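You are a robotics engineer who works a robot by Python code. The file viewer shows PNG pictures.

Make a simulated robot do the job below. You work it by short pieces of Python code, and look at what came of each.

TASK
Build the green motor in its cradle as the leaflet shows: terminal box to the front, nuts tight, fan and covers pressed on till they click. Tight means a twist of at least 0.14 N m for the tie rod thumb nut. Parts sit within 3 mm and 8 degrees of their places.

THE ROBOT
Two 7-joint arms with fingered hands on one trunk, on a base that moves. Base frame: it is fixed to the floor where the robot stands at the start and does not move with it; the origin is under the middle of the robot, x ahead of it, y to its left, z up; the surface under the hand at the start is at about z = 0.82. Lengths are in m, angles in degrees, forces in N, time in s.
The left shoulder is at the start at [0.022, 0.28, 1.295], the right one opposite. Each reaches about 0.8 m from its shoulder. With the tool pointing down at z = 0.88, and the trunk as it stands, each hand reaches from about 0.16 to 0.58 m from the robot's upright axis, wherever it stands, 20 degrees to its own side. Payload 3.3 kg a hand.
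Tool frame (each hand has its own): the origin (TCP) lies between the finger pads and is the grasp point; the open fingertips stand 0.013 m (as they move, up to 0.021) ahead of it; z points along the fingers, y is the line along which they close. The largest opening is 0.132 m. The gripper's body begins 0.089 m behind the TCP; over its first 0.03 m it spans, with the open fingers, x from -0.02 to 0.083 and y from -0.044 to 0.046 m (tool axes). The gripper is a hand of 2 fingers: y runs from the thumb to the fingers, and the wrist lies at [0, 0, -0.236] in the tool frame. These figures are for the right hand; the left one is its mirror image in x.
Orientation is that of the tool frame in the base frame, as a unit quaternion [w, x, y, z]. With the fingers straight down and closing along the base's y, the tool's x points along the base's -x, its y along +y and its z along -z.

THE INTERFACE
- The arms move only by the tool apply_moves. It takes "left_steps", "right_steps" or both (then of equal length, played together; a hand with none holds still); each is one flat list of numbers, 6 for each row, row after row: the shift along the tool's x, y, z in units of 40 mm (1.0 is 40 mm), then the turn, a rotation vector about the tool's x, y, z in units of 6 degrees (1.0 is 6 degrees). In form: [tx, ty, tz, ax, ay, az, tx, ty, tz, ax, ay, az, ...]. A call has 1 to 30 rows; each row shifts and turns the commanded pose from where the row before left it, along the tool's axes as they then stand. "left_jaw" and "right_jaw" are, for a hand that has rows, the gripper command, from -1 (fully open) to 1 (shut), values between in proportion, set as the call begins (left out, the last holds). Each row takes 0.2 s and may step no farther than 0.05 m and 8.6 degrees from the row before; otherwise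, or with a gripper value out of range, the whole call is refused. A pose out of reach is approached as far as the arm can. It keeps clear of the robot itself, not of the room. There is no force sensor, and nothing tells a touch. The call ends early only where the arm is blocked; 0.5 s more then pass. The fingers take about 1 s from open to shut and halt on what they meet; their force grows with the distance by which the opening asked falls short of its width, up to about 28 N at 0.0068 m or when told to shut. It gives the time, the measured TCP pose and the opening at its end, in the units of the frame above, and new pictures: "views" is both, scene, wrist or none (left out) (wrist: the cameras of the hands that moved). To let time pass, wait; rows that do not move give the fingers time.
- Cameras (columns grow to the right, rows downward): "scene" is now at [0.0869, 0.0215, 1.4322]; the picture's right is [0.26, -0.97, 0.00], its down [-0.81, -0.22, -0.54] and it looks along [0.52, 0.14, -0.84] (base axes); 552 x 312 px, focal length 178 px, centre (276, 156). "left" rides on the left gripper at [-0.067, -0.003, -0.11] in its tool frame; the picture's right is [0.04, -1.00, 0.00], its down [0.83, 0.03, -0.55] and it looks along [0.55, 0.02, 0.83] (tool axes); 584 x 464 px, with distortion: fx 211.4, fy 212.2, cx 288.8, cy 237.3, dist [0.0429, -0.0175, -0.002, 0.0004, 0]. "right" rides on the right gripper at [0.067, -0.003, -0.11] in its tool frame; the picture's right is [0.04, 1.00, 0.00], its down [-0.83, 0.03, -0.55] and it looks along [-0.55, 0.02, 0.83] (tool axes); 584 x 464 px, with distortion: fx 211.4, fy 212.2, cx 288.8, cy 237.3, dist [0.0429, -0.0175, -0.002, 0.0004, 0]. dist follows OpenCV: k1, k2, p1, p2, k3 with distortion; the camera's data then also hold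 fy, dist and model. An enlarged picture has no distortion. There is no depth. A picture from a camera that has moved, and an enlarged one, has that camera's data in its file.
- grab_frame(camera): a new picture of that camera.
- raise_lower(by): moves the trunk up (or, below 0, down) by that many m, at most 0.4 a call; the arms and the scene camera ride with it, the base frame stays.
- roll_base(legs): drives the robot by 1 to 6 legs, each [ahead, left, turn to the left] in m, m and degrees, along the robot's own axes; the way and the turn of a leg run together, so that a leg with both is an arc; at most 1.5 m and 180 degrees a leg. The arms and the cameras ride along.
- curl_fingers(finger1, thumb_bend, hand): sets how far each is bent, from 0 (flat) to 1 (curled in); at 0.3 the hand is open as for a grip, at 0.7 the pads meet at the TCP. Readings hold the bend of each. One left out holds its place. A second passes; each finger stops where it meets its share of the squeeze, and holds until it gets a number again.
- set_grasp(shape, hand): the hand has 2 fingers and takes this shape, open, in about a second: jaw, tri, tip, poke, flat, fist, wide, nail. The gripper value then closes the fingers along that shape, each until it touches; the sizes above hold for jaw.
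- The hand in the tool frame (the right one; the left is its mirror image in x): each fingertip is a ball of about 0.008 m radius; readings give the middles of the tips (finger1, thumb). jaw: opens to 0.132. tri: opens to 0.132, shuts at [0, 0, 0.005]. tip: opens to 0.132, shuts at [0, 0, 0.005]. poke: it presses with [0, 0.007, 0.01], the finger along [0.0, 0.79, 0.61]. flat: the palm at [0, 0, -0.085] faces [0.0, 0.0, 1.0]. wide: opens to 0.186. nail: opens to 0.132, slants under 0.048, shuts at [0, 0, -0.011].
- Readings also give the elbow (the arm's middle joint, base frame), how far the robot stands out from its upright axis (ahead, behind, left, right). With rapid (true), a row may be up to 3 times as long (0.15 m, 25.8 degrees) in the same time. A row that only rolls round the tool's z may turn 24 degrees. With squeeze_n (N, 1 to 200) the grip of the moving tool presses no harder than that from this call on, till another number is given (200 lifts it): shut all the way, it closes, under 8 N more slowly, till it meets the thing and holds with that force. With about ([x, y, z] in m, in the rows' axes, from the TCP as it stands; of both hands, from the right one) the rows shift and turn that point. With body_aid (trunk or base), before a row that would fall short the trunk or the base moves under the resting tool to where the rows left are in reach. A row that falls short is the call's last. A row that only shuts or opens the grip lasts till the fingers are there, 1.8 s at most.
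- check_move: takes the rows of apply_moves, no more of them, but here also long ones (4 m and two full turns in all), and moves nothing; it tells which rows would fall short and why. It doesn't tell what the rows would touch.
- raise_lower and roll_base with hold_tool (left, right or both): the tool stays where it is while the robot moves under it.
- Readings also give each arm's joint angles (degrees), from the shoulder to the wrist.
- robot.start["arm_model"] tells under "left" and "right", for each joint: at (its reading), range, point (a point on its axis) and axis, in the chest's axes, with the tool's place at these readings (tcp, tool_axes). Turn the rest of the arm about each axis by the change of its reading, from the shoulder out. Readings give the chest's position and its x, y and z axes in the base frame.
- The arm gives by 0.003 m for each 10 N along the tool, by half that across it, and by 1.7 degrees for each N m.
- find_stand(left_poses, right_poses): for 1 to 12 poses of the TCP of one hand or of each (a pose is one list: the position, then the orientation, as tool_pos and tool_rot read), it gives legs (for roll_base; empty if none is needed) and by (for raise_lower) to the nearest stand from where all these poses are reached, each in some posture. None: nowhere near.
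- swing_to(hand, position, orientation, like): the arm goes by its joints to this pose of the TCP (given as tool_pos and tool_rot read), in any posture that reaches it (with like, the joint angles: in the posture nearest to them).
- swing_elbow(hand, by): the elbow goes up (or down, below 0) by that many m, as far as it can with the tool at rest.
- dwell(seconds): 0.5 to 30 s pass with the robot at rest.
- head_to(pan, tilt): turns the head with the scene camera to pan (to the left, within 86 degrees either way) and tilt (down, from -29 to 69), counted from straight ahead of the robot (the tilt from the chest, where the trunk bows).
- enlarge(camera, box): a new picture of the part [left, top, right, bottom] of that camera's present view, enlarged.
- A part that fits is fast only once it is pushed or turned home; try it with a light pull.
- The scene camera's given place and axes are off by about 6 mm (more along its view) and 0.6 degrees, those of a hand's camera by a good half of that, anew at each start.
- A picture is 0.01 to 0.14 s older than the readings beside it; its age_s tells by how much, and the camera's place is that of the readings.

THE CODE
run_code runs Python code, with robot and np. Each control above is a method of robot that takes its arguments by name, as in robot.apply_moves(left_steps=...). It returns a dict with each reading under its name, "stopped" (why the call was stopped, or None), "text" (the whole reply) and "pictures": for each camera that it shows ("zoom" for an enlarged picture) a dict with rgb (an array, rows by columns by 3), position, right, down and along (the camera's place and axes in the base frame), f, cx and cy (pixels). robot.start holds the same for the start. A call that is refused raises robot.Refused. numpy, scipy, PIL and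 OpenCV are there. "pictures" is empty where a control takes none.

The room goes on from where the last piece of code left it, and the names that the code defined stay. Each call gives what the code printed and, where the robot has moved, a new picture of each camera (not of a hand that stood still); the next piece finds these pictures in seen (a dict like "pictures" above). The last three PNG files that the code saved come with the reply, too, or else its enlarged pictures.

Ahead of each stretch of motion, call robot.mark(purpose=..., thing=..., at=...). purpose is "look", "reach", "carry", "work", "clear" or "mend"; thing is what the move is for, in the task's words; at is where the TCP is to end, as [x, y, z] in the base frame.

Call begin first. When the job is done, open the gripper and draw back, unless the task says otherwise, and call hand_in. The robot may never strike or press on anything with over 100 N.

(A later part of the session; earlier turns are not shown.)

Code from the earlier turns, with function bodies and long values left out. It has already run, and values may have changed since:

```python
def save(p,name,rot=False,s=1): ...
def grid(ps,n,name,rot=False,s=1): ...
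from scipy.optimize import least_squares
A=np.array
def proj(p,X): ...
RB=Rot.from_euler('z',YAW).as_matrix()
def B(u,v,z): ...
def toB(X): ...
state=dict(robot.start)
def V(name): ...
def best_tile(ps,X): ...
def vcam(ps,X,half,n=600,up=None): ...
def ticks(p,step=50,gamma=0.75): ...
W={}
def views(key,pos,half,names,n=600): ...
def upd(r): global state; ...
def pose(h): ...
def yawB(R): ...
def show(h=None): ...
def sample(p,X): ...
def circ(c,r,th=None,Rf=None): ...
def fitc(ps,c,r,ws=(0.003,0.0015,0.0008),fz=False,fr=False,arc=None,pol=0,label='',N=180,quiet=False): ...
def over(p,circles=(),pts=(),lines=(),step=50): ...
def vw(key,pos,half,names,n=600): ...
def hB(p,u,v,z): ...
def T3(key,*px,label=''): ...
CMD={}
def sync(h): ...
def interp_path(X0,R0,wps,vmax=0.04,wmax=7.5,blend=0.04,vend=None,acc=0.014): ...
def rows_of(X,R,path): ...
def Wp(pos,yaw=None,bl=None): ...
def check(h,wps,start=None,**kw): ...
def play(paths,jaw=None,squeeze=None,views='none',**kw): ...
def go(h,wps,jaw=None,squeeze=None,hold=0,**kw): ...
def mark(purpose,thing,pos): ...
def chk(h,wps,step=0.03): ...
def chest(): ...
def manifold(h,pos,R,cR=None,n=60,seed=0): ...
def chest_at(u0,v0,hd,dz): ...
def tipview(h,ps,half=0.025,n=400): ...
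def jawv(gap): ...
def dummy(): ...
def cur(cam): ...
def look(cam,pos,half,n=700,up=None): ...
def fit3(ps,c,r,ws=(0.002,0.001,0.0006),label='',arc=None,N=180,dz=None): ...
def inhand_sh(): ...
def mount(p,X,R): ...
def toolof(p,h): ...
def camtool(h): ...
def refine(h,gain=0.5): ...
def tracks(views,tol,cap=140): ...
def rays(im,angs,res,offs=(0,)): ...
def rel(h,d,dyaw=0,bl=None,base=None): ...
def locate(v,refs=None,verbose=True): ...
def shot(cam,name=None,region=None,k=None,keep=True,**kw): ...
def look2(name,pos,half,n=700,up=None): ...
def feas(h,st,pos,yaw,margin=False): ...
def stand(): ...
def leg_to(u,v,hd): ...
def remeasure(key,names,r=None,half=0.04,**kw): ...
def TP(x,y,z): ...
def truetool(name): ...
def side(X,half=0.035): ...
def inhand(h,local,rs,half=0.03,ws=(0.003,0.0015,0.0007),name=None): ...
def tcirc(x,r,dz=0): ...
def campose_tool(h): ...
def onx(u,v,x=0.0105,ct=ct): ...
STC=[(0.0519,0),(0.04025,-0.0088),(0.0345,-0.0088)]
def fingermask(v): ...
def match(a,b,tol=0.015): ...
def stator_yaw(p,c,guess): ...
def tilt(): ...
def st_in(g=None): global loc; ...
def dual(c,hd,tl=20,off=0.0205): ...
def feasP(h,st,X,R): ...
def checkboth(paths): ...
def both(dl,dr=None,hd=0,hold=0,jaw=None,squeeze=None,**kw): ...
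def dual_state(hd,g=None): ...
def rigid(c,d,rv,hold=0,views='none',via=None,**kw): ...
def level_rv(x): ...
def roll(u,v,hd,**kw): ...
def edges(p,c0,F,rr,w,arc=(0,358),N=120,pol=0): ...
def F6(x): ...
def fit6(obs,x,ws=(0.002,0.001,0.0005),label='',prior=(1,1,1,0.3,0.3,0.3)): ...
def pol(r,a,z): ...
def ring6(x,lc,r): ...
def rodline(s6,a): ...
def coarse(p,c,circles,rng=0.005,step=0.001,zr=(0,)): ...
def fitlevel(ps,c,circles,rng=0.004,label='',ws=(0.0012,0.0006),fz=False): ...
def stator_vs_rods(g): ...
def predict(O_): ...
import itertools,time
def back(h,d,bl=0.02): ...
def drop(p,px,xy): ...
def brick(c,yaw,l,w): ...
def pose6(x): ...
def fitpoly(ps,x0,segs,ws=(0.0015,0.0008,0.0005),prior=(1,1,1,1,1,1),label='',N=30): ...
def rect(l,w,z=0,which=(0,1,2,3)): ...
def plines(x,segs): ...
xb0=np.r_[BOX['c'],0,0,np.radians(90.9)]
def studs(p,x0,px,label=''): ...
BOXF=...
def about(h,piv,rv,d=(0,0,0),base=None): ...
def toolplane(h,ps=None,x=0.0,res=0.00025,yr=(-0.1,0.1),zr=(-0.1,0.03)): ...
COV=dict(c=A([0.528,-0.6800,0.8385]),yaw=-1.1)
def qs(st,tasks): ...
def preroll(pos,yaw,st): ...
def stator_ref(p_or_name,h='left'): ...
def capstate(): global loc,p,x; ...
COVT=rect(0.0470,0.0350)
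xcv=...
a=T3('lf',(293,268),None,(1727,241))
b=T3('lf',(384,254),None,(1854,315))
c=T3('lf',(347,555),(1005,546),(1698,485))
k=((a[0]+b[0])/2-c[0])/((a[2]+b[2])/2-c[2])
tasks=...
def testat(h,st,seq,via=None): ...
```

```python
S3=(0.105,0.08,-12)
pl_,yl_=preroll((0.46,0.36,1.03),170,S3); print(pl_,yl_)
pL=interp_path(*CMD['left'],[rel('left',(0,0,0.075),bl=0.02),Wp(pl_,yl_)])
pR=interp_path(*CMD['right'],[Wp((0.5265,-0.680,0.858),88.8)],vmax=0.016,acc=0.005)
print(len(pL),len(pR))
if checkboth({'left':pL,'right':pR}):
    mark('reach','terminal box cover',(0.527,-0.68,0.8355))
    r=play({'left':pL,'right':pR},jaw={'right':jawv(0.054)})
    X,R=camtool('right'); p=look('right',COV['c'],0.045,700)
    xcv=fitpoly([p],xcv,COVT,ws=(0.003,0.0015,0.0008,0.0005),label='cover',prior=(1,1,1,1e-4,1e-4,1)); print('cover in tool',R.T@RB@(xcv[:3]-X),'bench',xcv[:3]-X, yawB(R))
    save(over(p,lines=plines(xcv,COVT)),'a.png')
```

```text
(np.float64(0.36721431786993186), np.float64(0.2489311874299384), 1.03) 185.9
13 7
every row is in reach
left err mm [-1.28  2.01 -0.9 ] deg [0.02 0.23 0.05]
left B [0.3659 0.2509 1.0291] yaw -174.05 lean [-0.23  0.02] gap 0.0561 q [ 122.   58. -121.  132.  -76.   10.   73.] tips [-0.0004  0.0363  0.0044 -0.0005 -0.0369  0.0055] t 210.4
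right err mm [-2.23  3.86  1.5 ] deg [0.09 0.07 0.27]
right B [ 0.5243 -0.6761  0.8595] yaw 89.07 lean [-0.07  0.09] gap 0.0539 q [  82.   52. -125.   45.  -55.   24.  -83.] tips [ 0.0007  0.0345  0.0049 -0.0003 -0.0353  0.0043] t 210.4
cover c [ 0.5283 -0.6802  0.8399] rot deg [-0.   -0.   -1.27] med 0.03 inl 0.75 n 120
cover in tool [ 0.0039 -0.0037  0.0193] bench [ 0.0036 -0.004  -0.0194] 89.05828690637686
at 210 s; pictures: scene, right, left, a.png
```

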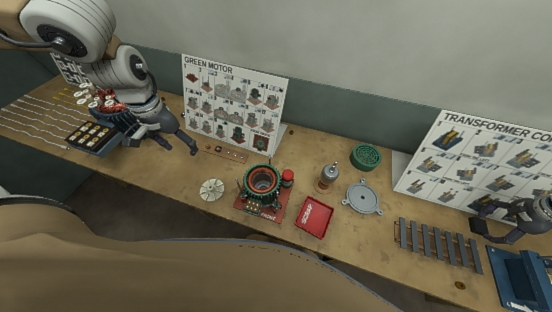

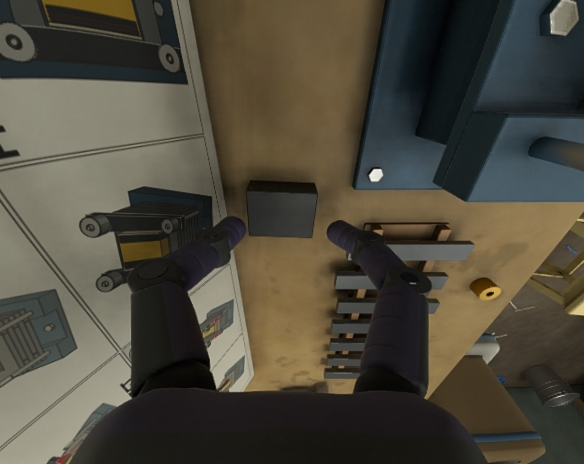

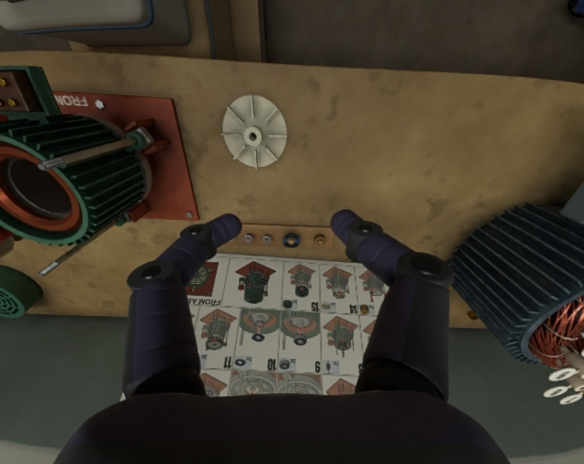

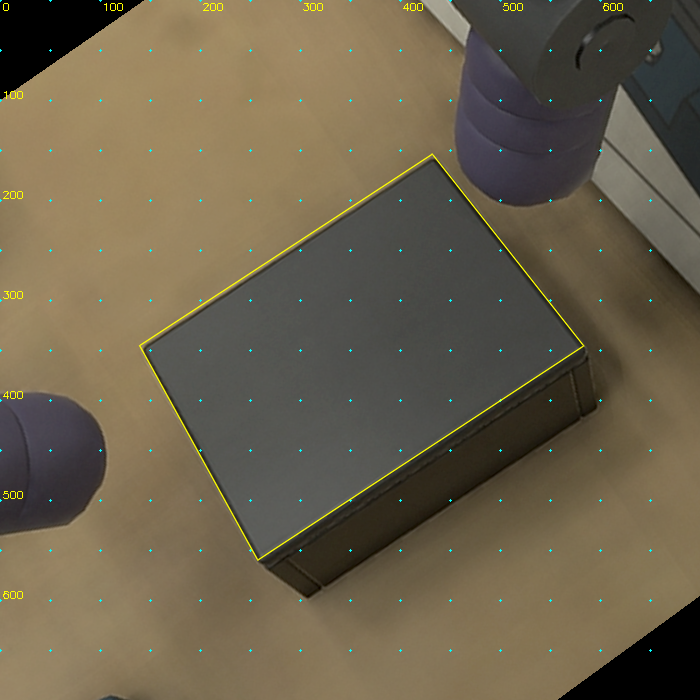

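```python
r=go('right',[rel('right',(0.0028,-0.004,-0.005),-0.3,0.003),rel('right',(0.0028,-0.004,-0.023),-0.3)],vmax=0.008,acc=0.005)
X,R=camtool('right'); p=look('right',COV['c'],0.04,700)
xcv=fitpoly([p],np.r_[COV['c'],0,0,np.radians(-1.2)],COVT,ws=(0.002,0.0012,0.0008,0.0005),label='cover',prior=(1,1,1,1e-4,1e-4,1)); lc=R.T@RB@(xcv[:3]-X); print('cover in tool',lc, yawB(R))
if abs(lc[0])<0.002 and abs(lc[1])<0.003:
    X0,R0=CMD['right']
    r=play({'right':[(X0+R0@A([lc[0]*0.7,lc[1]*0.5,0]),R0)]*5},jaw={'right':1},squeeze=22)
    X,R=camtool('right'); p=look('right',COV['c'],0.04,700)
    xcv=fitpoly([p],xcv,COVT,ws=(0.003,0.0015,0.0008,0.0005),label='cover',prior=(1,1,1,1e-3,1e-3,1)); lc=R.T@RB@(xcv[:3]-X); print('cover in tool',lc, yawB(R))
save(over(p,lines=plines(xcv,COVT)),'a.png')
```

```text
right err mm [-0.86  2.92  0.3 ] deg [0.05 0.32 0.09]
right B [ 0.5284 -0.6811  0.8353] yaw 88.59 lean [-0.32  0.05] gap 0.0539 q [  76.   47. -127.   34.  -51.   30.  -83.] tips [ 0.0007  0.0345  0.0049 -0.0003 -0.0353  0.0043] t 211.6
cover c [ 0.5293 -0.681   0.8389] rot deg [-0.   -0.   -1.39] med 0.03 inl 0.72 n 120
cover in tool [-0.0011 -0.0005 -0.0031] 88.49069568890033
right err mm [-0.4   2.91  1.3 ] deg [0.11 0.23 0.09]
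right B [ 0.5292 -0.6803  0.8363] yaw 88.59 lean [-0.23  0.11] gap 0.043 q [  76.   47. -127.   35.  -51.   30.  -83.] tips [-0.0001  0.0286  0.0053 -0.0006 -0.029   0.0047] t 213.3
cover c [ 0.5277 -0.6802  0.8414] rot deg [ 3.91  0.01 -0.89] med 0.03 inl 0.88 n 118
cover in tool [ 0.0004  0.0007 -0.0032] 88.67800407793183
at 213 s; pictures: scene, right, a.png
```

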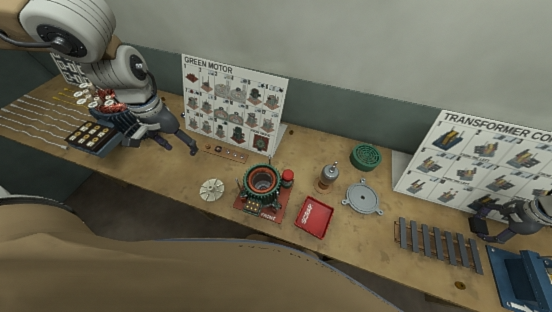

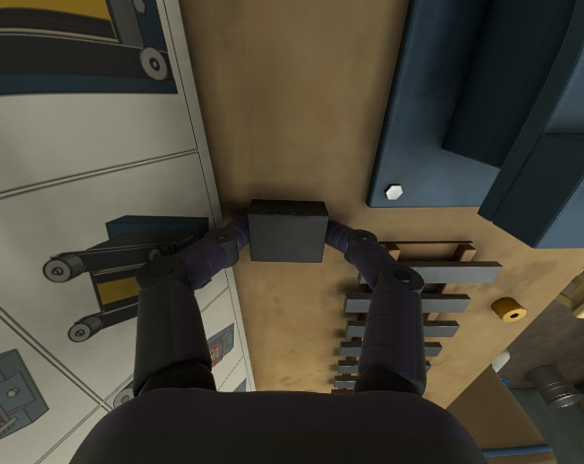

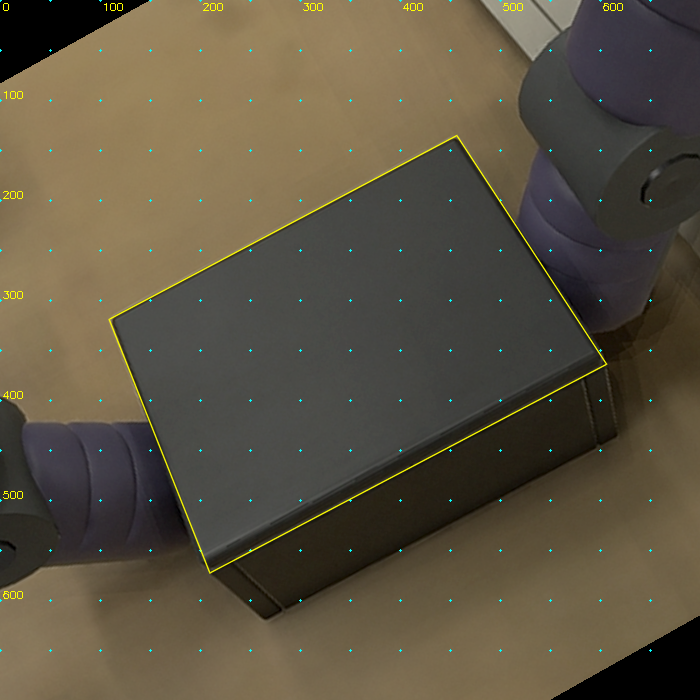

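```python
pr_,yr_=preroll((0.307,0.018,0.995),1,S3); print(pr_,yr_)
X=toB(CMD['right'][0])
wps=[Wp((X[0]-0.003,X[1],0.88),None,0.03),Wp((0.47,-0.58,0.975),75,0.06),Wp((0.36,-0.3,1.0),35,0.06),Wp(pr_,yr_)]
r=chk('right',wps)
if 'every row' in r['text']:
    mark('carry','terminal box cover',(0.312,0.018,0.965))
    r=go('right',wps)
    if state['right_finger_gap']>0.04:
        r=roll(*S3); show()
dummy()
```

```text
(np.float64(0.3137619503017144), np.float64(-0.12190010089583403), 0.995) 16.9
23 rows: every row is in reach
right err mm [-2.23  3.51  1.2 ] deg [ 0.12 -0.11  0.14]
right B [ 0.3115 -0.1184  0.9962] yaw 17.04 lean [0.11 0.12] gap 0.0433 q [ 106.  -12. -101.  118.  -71.    6.  117.] tips [-0.0001  0.0286  0.0053 -0.0006 -0.029   0.0047] t 217.6
left err [-2.5863 -2.975  -1.1   ]
right err [-4.6332 -0.8306  1.3   ]
stand [  0.1083   0.0826 -11.9   ]
left B [0.4602 0.3603 1.0289] yaw 169.80 lean [-0.27 -0.17] gap 0.0561 q [ 122.   57. -121.  132.  -76.   10.   73.] tips [-0.0004  0.0363  0.0044 -0.0005 -0.0369  0.0055] t 219.7
right B [0.3058 0.0202 0.9963] yaw 0.73 lean [-0.03 -0.23] gap 0.0433 q [ 106.  -12. -101.  118.  -71.    6.  117.] tips [-0.0001  0.0286  0.0053 -0.0006 -0.029   0.0047] t 219.7
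at 220 s; pictures: scene, right, left, z.png
```

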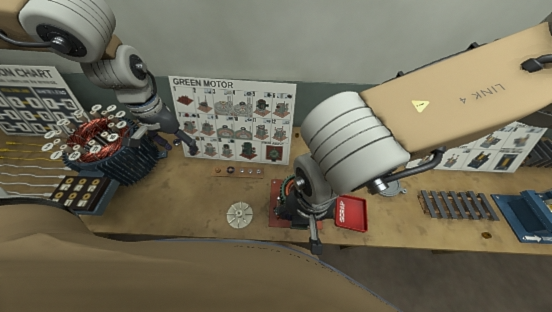

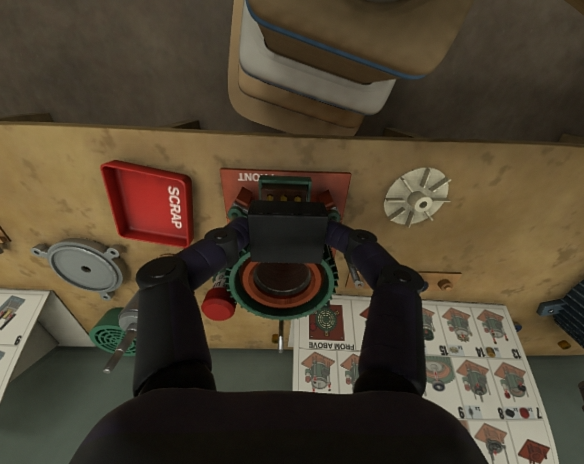

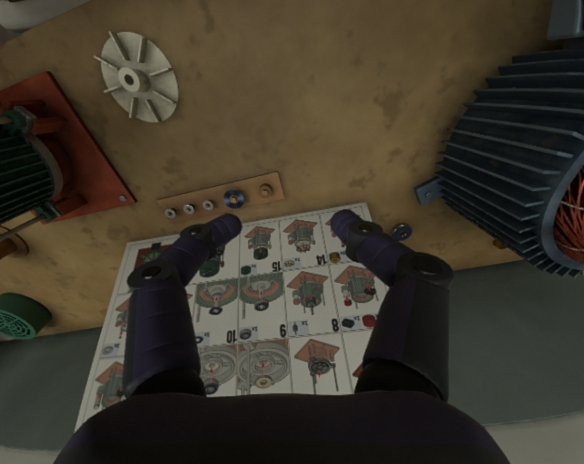

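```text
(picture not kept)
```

```python
for cam in ('left','right','scene'): shot(cam,'k0_'+cam)
for h in CMD: refine(h,0.8)
X,R=truetool('k0_right'); print('true',X,'cmd',toB(CMD['right'][0]))
p=look2('k0_right',X+[0,0,-0.005],0.035,800); pb=look2('k0_right',(0.305,0.018,0.93),0.035,800)
def cover_segs(l=0.0478,w=0.0356,h=0.0205):
    return rect(l-0.0004,w-0.0004,-0.0002,(0,1,2))+rect(l,w,-h,(3,))+[((s*l/2,w/2,-0.004),(s*l/2,w/2,-h+0.001)) for s in (1,-1)]
CS=cover_segs()
xcv=fitpoly([p],np.r_[X+toB(R@A([0,0.0005,-0.003])),0,0,np.radians(91)],CS,ws=(0.0015,0.0008,0.0005),label='cover'); lc=R.T@RB@(xcv[:3]-X); print(lc)
xb=fitpoly([pb],xb0,BOXF,ws=(0.0012,0.0008,0.0005),label='box',prior=(1,1,1e-5,1e-5,1e-5,1))
br=lambda im:(255*(im/255.)**0.6).astype(np.uint8)
def bright(p): q=dict(p); q['rgb']=br(p['rgb']); return q
grid([over(bright(p),lines=plines(xcv,CS)),over(pb,lines=plines(xb,BOXF))],2,'a.png')
```

```text
locate k0_left feat 1536 pts 342 nz(B mm) [ 0.23 -0.3  -0.45] [-0.06  0.07 -0.03] sd [0.14 0.11 0.1  0.02 0.03 0.01]
locate k0_right feat 593 pts 199 nz(B mm) [-0.18 -0.21  1.11] [-0.02  0.   -0.12] sd [0.11 0.11 0.12 0.01 0.02 0.01]
locate k0_scene feat 2592 pts 757 nz(B mm) [ 0.01 -0.28 -0.18] [ 0.   -0.01  0.01] sd [0.24 0.14 0.14 0.01 0.02 0.01]
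true [0.3055 0.0194 0.9968] cmd [0.3066 0.0202 0.9958]
cover c [0.3064 0.0205 0.9998] rot deg [-2.59 -1.91 89.92] med 0.06 inl 0.94 n 173
[-0.0009  0.001  -0.003 ]
box c [0.3118 0.0173 0.924 ] rot deg [-0.   -0.   90.93] med 0.05 inl 1.00 n 112
at 220 s; pictures: a.png
```

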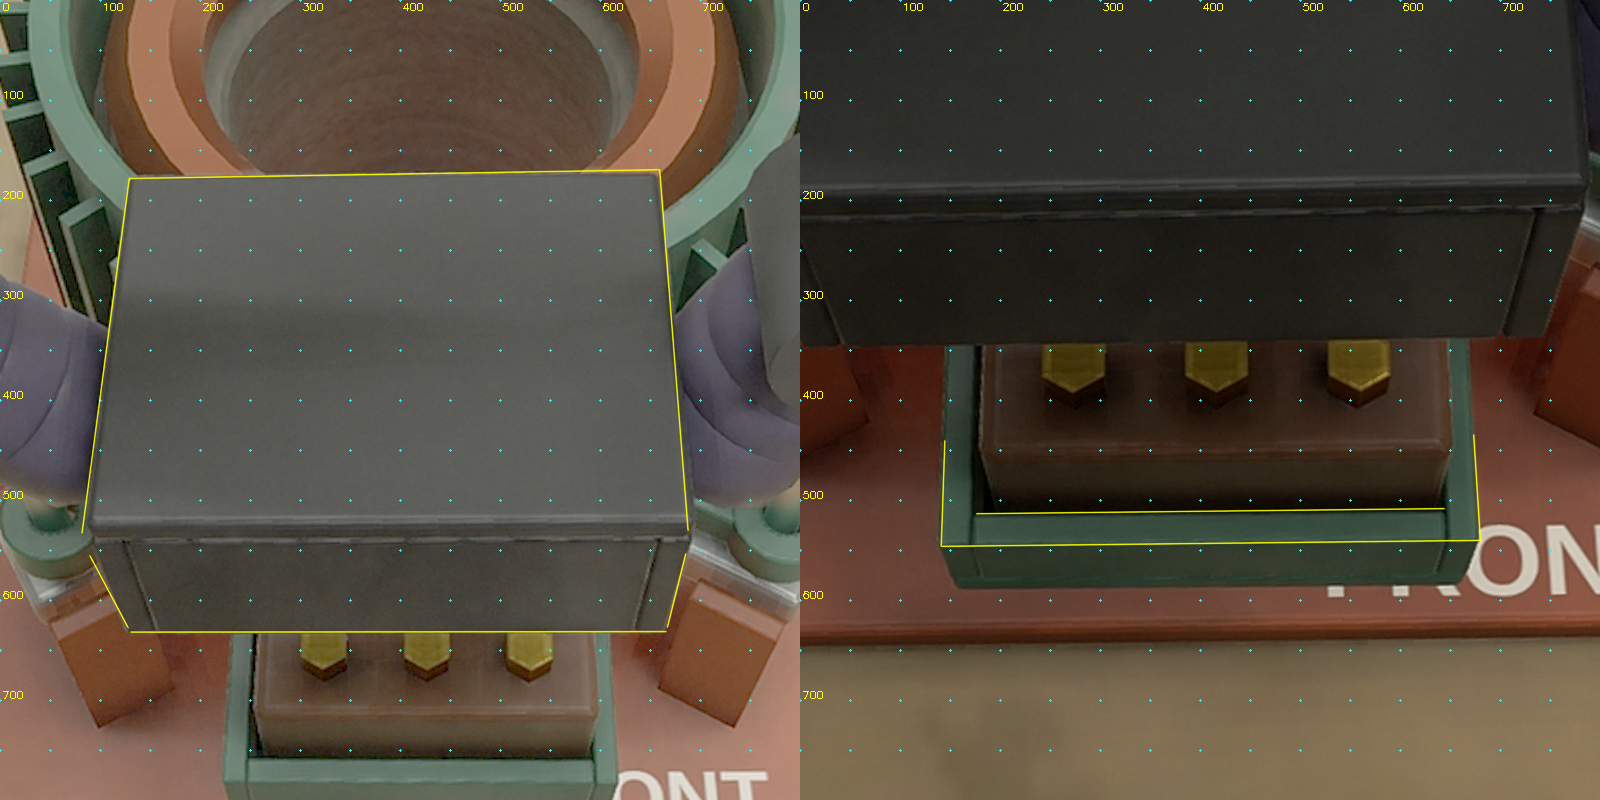

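```python
px=A([(131,175),(659,171),(88,526),(691,523),(128,632),(668,631)],float)
def cres(y,free):
    x_=np.r_[y[:3],y[6]*free,y[7]*free,y[3]]; c,Rr=pose6(x_); l,w=y[4:6]; h=0.0203
    P=A([[l/2-.0002,-w/2+.0002,0],[-l/2+.0002,-w/2+.0002,0],[l/2,w/2,-.0004],[-l/2,w/2,-.0004],[l/2,w/2,-h],[-l/2,w/2,-h]])
    return np.r_[(proj(p,(c+P@Rr.T)@RB.T)-px).ravel(),(l-0.0474)*1e4,(w-0.0354)*1e4,y[6]*1e-3,y[7]*1e-3]
for free in (0,1):
    s=least_squares(cres,np.r_[xcv[:3],1.58,0.0474,0.0354,0,0],args=(free,),x_scale=0.001); y=s.x
    print(y[:3],'yaw',np.degrees(y[3]),'dims',y[4:6],'tilt',np.degrees(y[6:])*free,'res',np.round(s.fun[:12],1))
    if free==0: COV0=y.copy()
a=hB(pb,182,447,0.9337); b=hB(pb,651,442,0.9337); print('block front corners',a,b,'centre',(a+b)/2+[0.0138,0,0],np.linalg.norm(a-b),np.degrees(np.arctan2((a-b)[1],(a-b)[0])))
```

```text
[0.3067 0.02   1.0001] yaw 91.08941397526696 dims [0.0474 0.0354] tilt [0. 0.] res [ 0.1 -1.  -2.2  1.2  0.3  0.5  6.6  2.  -0.8 -1.5 -5.1 -1.6]
[0.3067 0.0202 1.0001] yaw 90.43991250657834 dims [0.0474 0.0354] tilt [-1.4235  0.4076] res [ 1.8  1.3 -1.3 -0.5 -3.1 -0.   3.4  0.6  1.5 -0.8 -2.3 -0.7]
block front corners [0.2991 0.0365 0.9337] [ 0.2997 -0.0034  0.9337] centre [0.3132 0.0166 0.9337] 0.039865073847212495 90.91369964109577
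at 220 s; pictures: none, as the robot has not moved
```

```python
r=go('right',[rel('right',(0.0046,-0.0029,-0.012),bl=0.008),rel('right',(0.0046,-0.0029,-0.0395))],vmax=0.014,acc=0.007)
def cover_vs_box():
    global p,xb,xc_
    X,R=camtool('right'); p=look('right',(0.305,0.017,0.935),0.036,900)
    xb=fitpoly([p],np.r_[0.3118,0.0173,0.924,0,0,np.radians(90.93)],BOXF,ws=(0.002,0.0012,0.0008,0.0005),label='box',prior=(1,1,1e-5,1e-5,1e-5,1))
    Xt,Rt=truetool('k0_right'); lc=Rt.T@RB@(COV0[:3]-Xt); xc_=np.r_[X+toB(R@lc),0,0,COV0[3]+np.radians(yawB(R)-yawB(Rt))]
    print('cover top - box rim',xc_[:3]-xb[:3],'yaw',np.degrees(xc_[5]-xb[5]),tilt())
    save(over(bright(p),lines=plines(xb,BOXF)+plines(xc_,rect(0.0474,0.0354,-0.0203,(3,))+rect(0.047,0.035,0,(1,)))),'a.png')
cover_vs_box()
```

```text
right err mm [-1.29 -3.53 -0.3 ] deg [-0.09  0.02 -0.15]
right B [0.31   0.0138 0.956 ] yaw 0.73 lean [-0.03 -0.23] gap 0.0433 q [ 100.  -13. -107.  115.  -69.    0.  113.] tips [-0.0001  0.0286  0.0053 -0.0006 -0.029   0.0047] t 221.5
box c [0.3124 0.0175 0.924 ] rot deg [-0.   -0.   91.11] med 0.06 inl 0.91 n 90
cover top - box rim [-0.0003 -0.0032  0.0353] yaw -0.023646444071055515 [ 0.0102 -0.0002]
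at 222 s; pictures: scene, right, a.png
```

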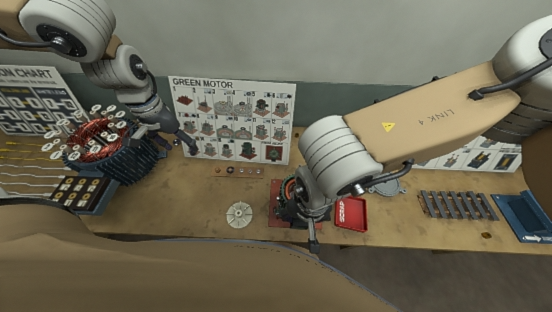

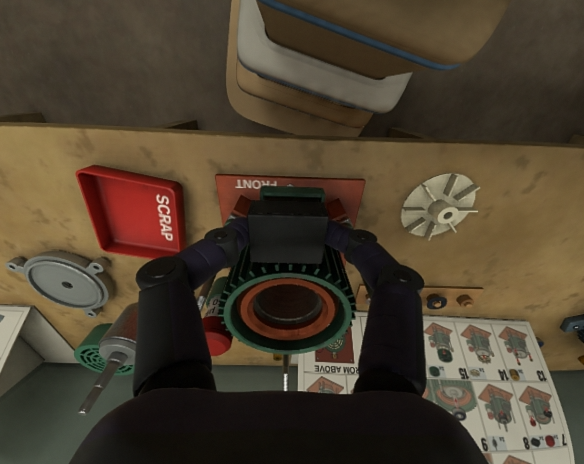

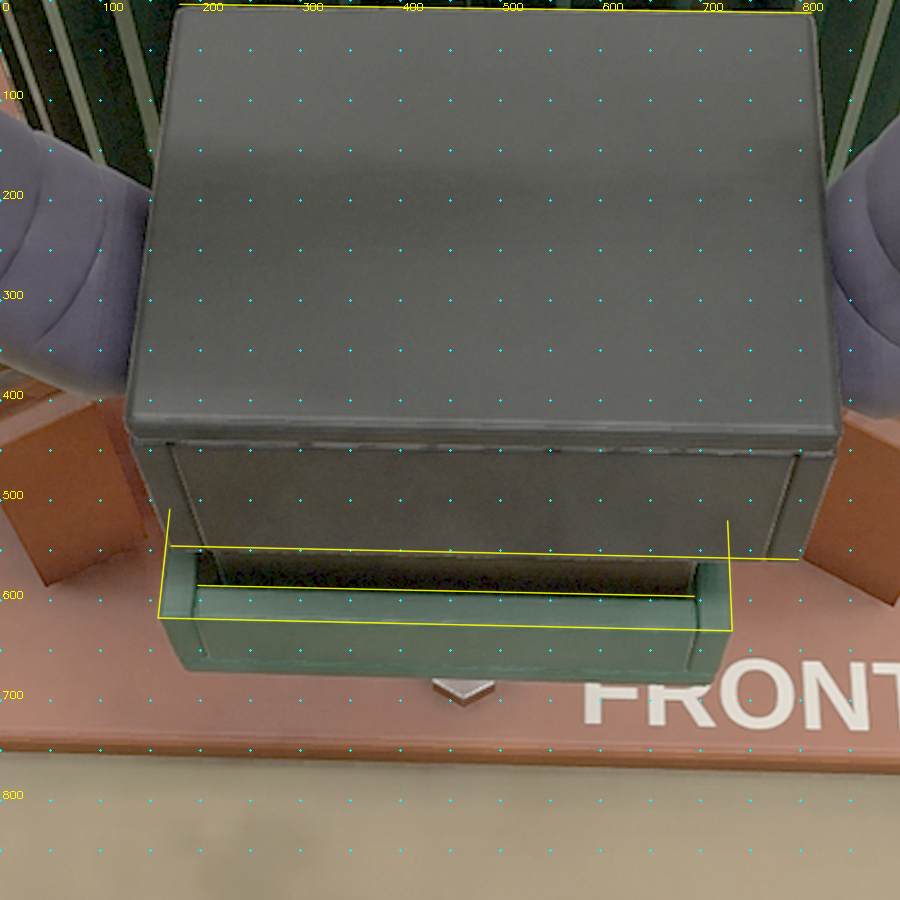

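```python
r=play({'right':[rel('right',d) for d in [(0.0006,0.002,-0.0005),(0.0008,0.0028,-0.0035)]]},squeeze=200)
cover_vs_box()
```

```text
right err mm [-1.37 -2.07 -0.1 ] deg [-0.09  0.02 -0.15]
right B [0.3107 0.018  0.9527] yaw 0.73 lean [-0.03 -0.23] gap 0.0428 q [  99.  -13. -108.  114.  -68.    0.  113.] tips [-0.0001  0.0286  0.0053 -0.0001 -0.0282  0.0038] t 222.3
box c [0.3134 0.0173 0.924 ] rot deg [-0.   -0.   91.03] med 0.21 inl 0.65 n 89
cover top - box rim [-0.0012 -0.0002  0.0302] yaw 0.09813050837740903 [ 0.0101 -0.0001]
at 222 s; pictures: scene, right, a.png
```

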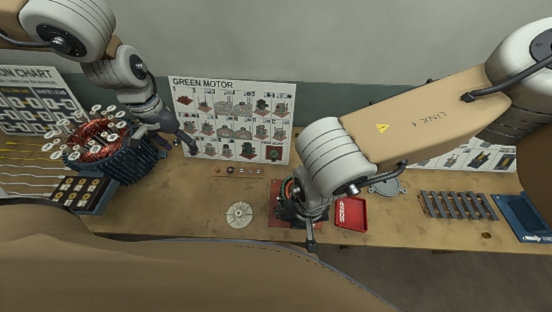

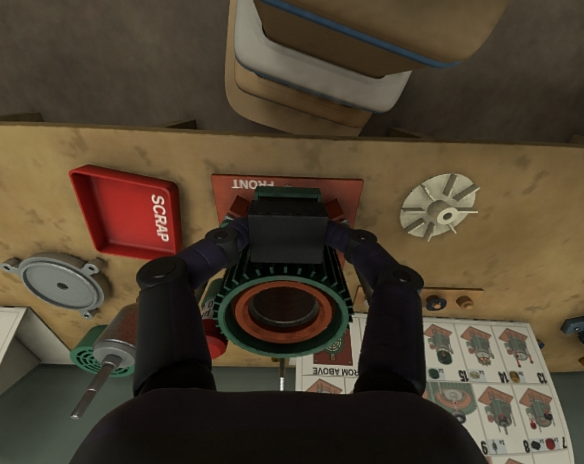

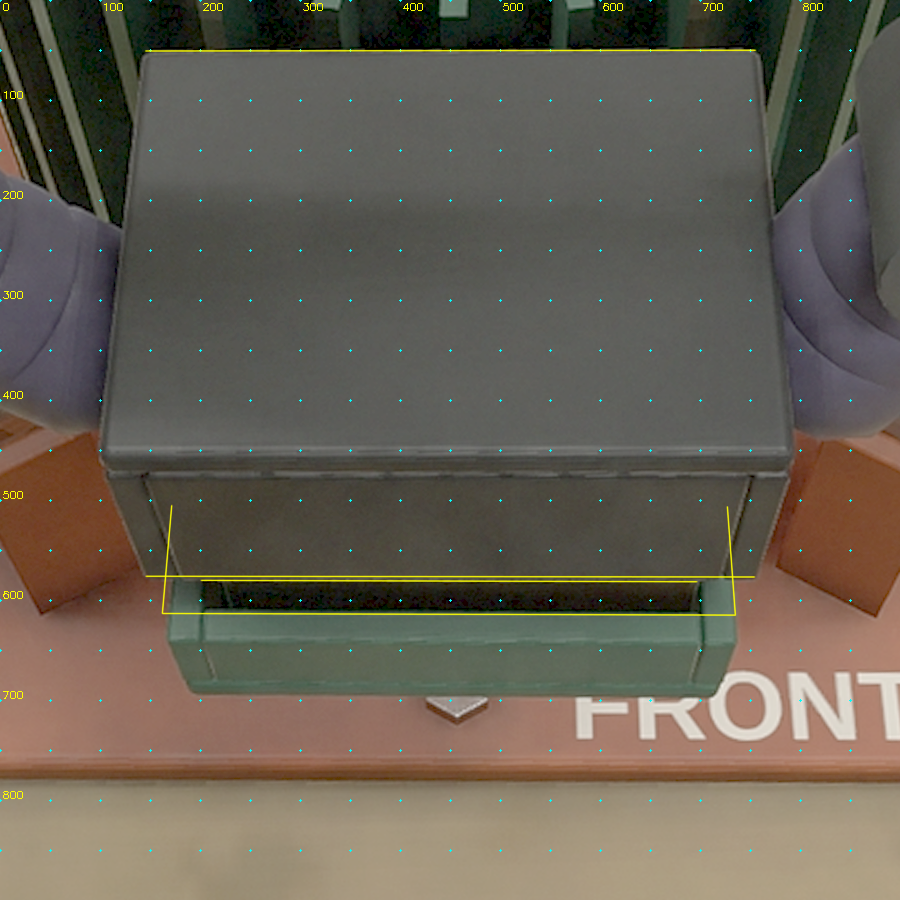

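```python
def stfit(q,c): 
    c=coarse(q,A(c),STC[:1],rng=0.003,step=0.001,zr=(-0.0015,0,0.0015)); return fit6([(q,(0,0,0),0.0519)],np.r_[c,0,0,0],ws=(0.0012,0.0006),label='  stator',prior=(1,1,1,1e-4,1e-4,1e-4))[:3]
ST0=stfit(look2('k0_right',(0.3897,0.0183,0.96),0.07,800),(0.3897,0.0183,0.96))
def frame_off(h): return stfit(look(h,ST0,0.07,800),ST0)-ST0
def cover_vs_box():
    global p,xb,xc_
    o=frame_off('right'); X,R=camtool('right'); p=look('right',(0.305,0.017,0.935),0.036,900)
    xb=np.r_[A([0.3118,0.0173,0.924])+o,0,0,np.radians(90.93)]
    Xt,Rt=truetool('k0_right'); lc=Rt.T@RB@(COV0[:3]-Xt); xc_=np.r_[X+toB(R@lc),0,0,COV0[3]+np.radians(yawB(R)-yawB(Rt))]
    print('off',o,'cover top - box rim',xc_[:3]-xb[:3],'yaw',np.degrees(xc_[5]-xb[5]),tilt())
    save(over(bright(p),lines=plines(xb,BOXF)+plines(xc_,rect(0.0474,0.0354,-0.0203,(3,))+rect(0.047,0.035,0,(1,)))),'a.png')
cover_vs_box()
```

```text
stator c [0.3895 0.0184 0.96  ] lean,yaw [ 0.  0. -0.] med 0.03 inl 0.97 n 87
  stator c [0.3894 0.0181 0.9581] lean,yaw [ 0.  0. -0.] med 0.03 inl 1.00 n 106
off [-0.0001 -0.0004 -0.0018] cover top - box rim [0.0005 0.0002 0.032 ] yaw 0.20114194473447766 [ 0.0101 -0.0001]
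at 222 s; pictures: a.png
```

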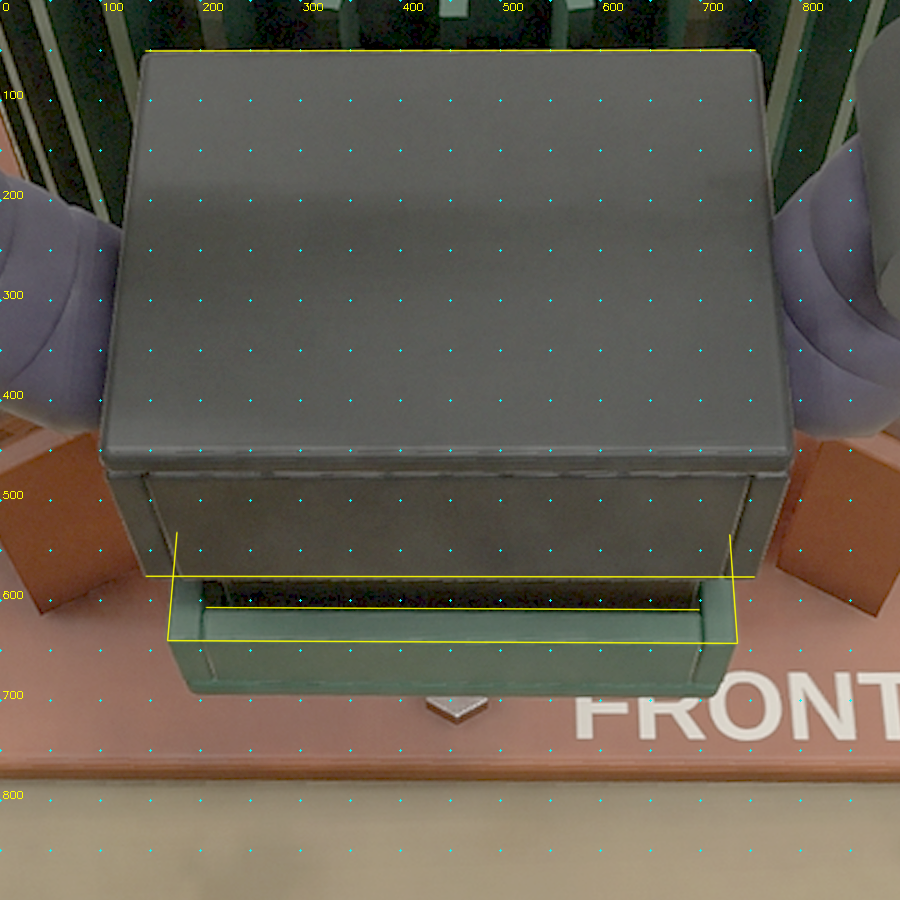

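```python
mark('work','terminal box cover',(0.312,0.017,0.941))
r=play({'right':[rel('right',d) for d in [(0.0002,-0.0007,-0.0005),(0.0002,-0.0007,-0.0025),(0.0002,-0.0007,-0.005),(0.0002,-0.0006,-0.008)]]})
cover_vs_box()
```

```text
right err mm [-1.84 -3.26 -1.6 ] deg [-0.08  0.14 -0.15]
right B [0.3104 0.0162 0.9432] yaw 0.73 lean [-0.14 -0.21] gap 0.0427 q [  98.  -13. -109.  113.  -68.   -1.  112.] tips [-0.0001  0.0286  0.0053 -0.0001 -0.0282  0.0038] t 223.3
  stator c [0.3903 0.0172 0.9601] lean,yaw [-0.    0.01  0.  ] med 0.06 inl 0.96 n 106
off [ 0.0009 -0.0012  0.0002] cover top - box rim [ 0.0001 -0.0003  0.0237] yaw 0.07518533451664684 [ 0.0101 -0.0001]
at 223 s; pictures: scene, right, a.png
```

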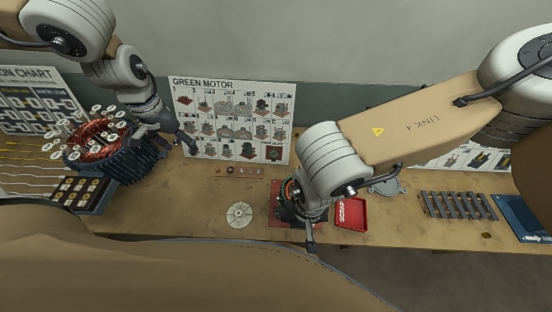

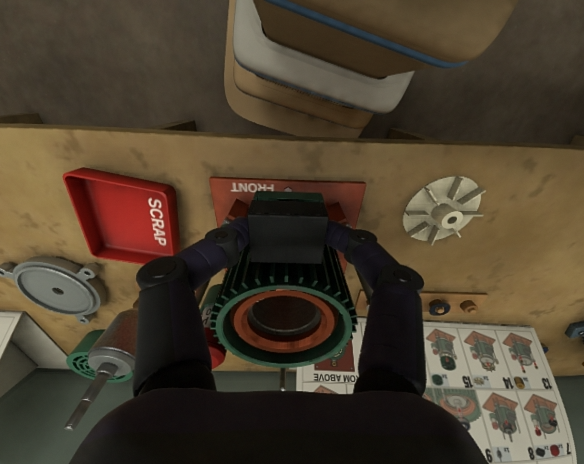

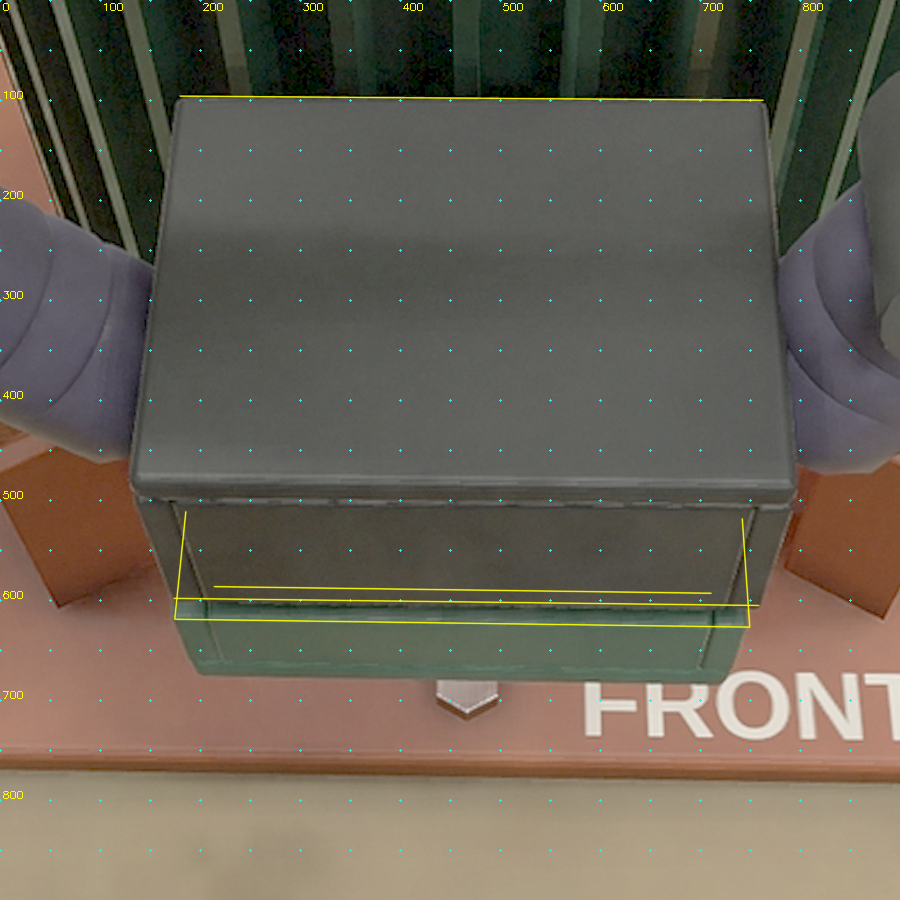

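```python
r=go('right',[rel('right',(-0.0001,0.0003,-0.012))],vmax=0.0025,acc=0.0025,hold=1)
cover_vs_box()
```

```text
right err mm [-2.01 -3.8   5.5 ] deg [ 0.01 -0.11 -0.15]
right B [0.3101 0.016  0.9383] yaw 0.73 lean [ 0.1  -0.13] gap 0.0436 q [  98.  -14. -110.  112.  -68.   -2.  112.] tips [-0.0004  0.0286  0.0042 -0.0001 -0.0282  0.0038] t 224.7
  stator c [0.3894 0.0185 0.9594] lean,yaw [-0.    0.07 -0.  ] med 0.04 inl 0.96 n 96
off [-0.0001  0.     -0.0006] cover top - box rim [-0.0002  0.0001  0.0194] yaw 0.265864517450767 [0.0092 0.    ]
at 225 s; pictures: scene, right, a.png
```

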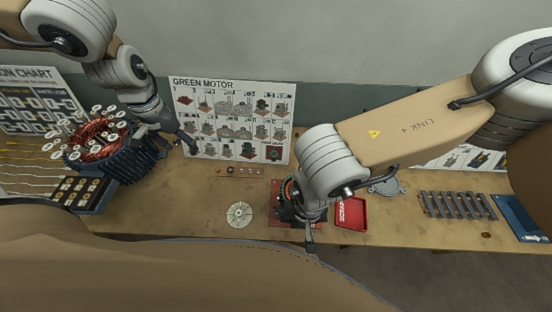

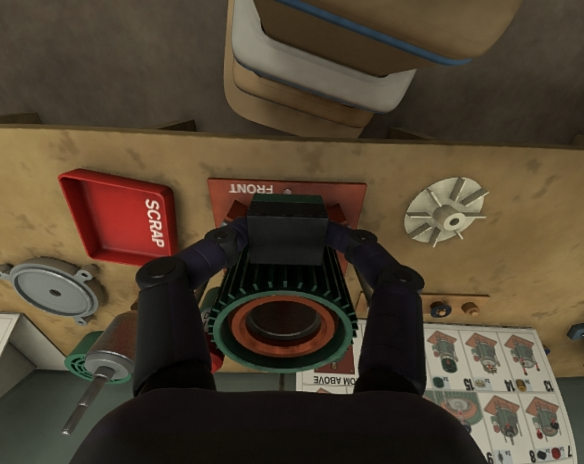

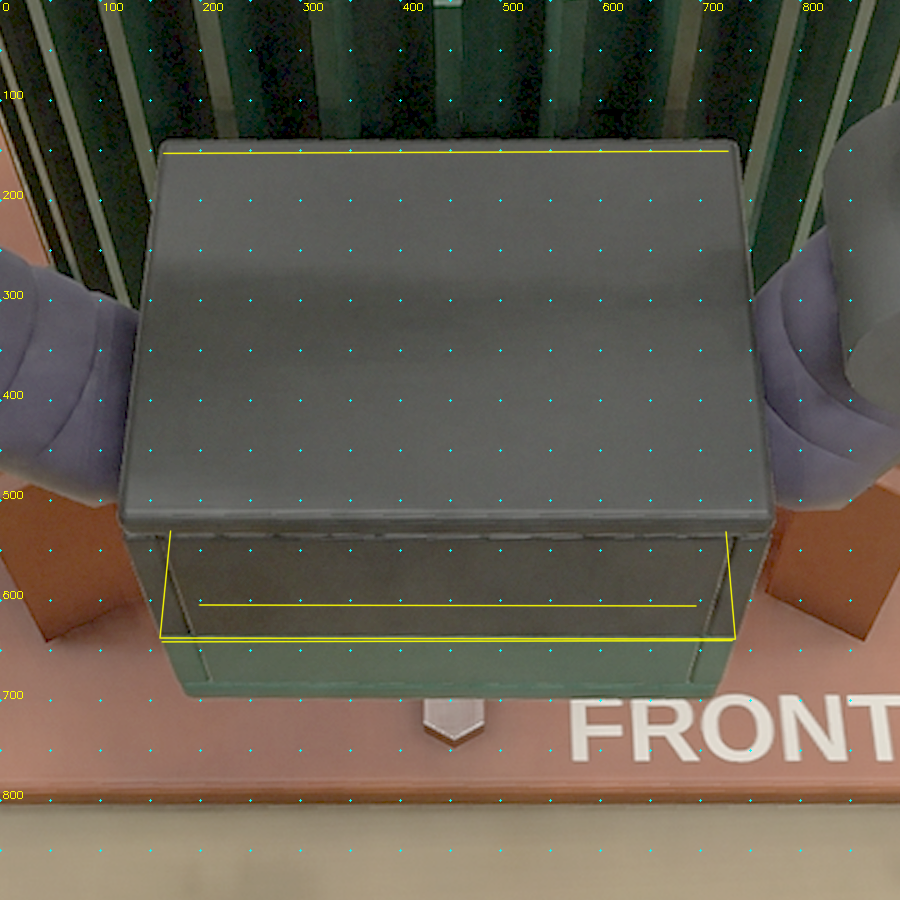

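```python
r=go('right',[rel('right',(0,0,0.0113))],vmax=0.005,acc=0.005,hold=1)
cover_vs_box()
```

```text
right err mm [-1.92 -4.24 -3.5 ] deg [ 0.02  0.01 -0.15]
right B [0.3102 0.0156 0.9406] yaw 0.73 lean [-0.01 -0.11] gap 0.0433 q [  98.  -13. -109.  113.  -68.   -2.  112.] tips [-0.0004  0.0292  0.0049 -0.0001 -0.0282  0.0038] t 225.6
  stator c [0.39   0.0184 0.9601] lean,yaw [ 0.09  0.   -0.  ] med 0.03 inl 0.95 n 104
off [ 0.0005 -0.0001  0.0001] cover top - box rim [-0.0002 -0.0002  0.0213] yaw 0.12523934609170995 [ 0.0102 -0.0001]
at 226 s; pictures: scene, a.png
```

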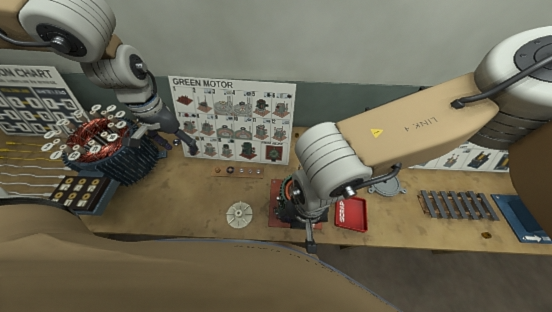

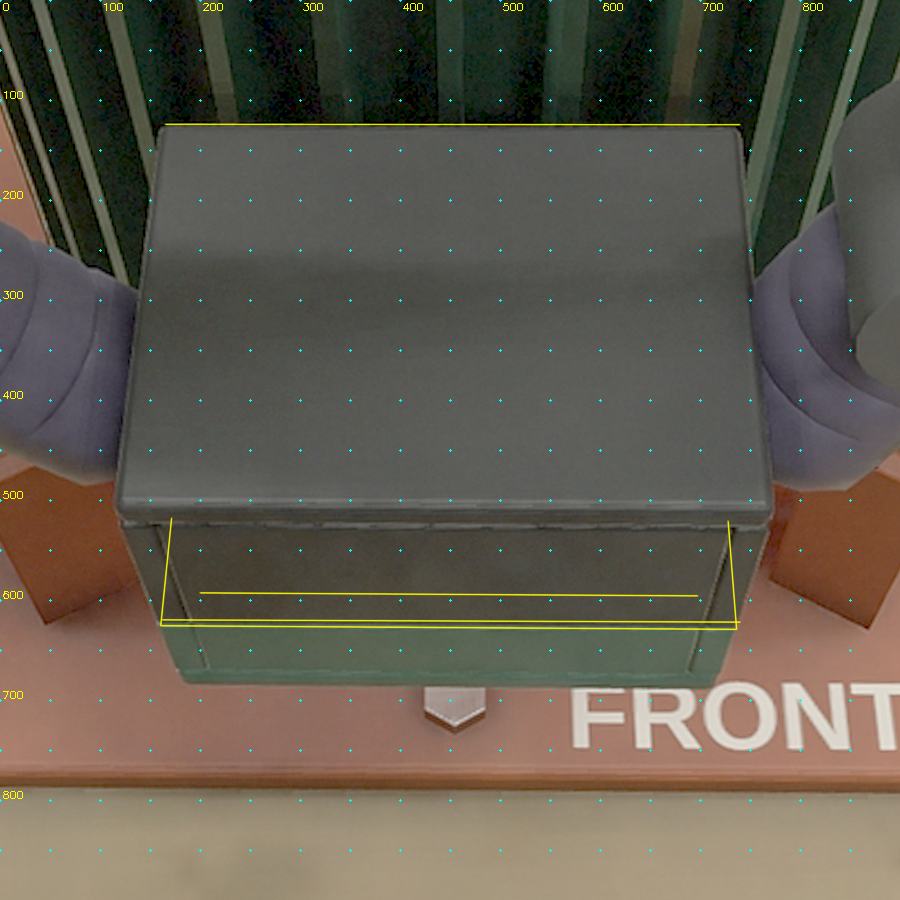

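```python
mark('clear','terminal box cover',(0.311,0.017,1.0))
r=play({'right':[rel('right',(0,0,-0.002))]*3},jaw={'right':jawv(0.062)})
W['ro']=[vcam(V(k),B(0.503,-0.171,0.905),0.1,800,up=A([0,0,1.])) for k in ('g2_left','k0_right','e2_right','h1_right','ro0_right','e1_right')]
grid([over(k) for k in W['ro']],3,'a.png',s=0.8)
```

```text
right err mm [-1.85 -3.22  1.3 ] deg [-0.09  0.02 -0.15]
right B [0.3103 0.0166 0.9434] yaw 0.73 lean [-0.03 -0.23] gap 0.0624 q [  98.  -14. -109.  113.  -68.   -1.  112.] tips [-0.0001  0.0389  0.0045 -0.0006 -0.0398  0.0042] t 226.6
at 227 s; pictures: scene, right, a.png
```

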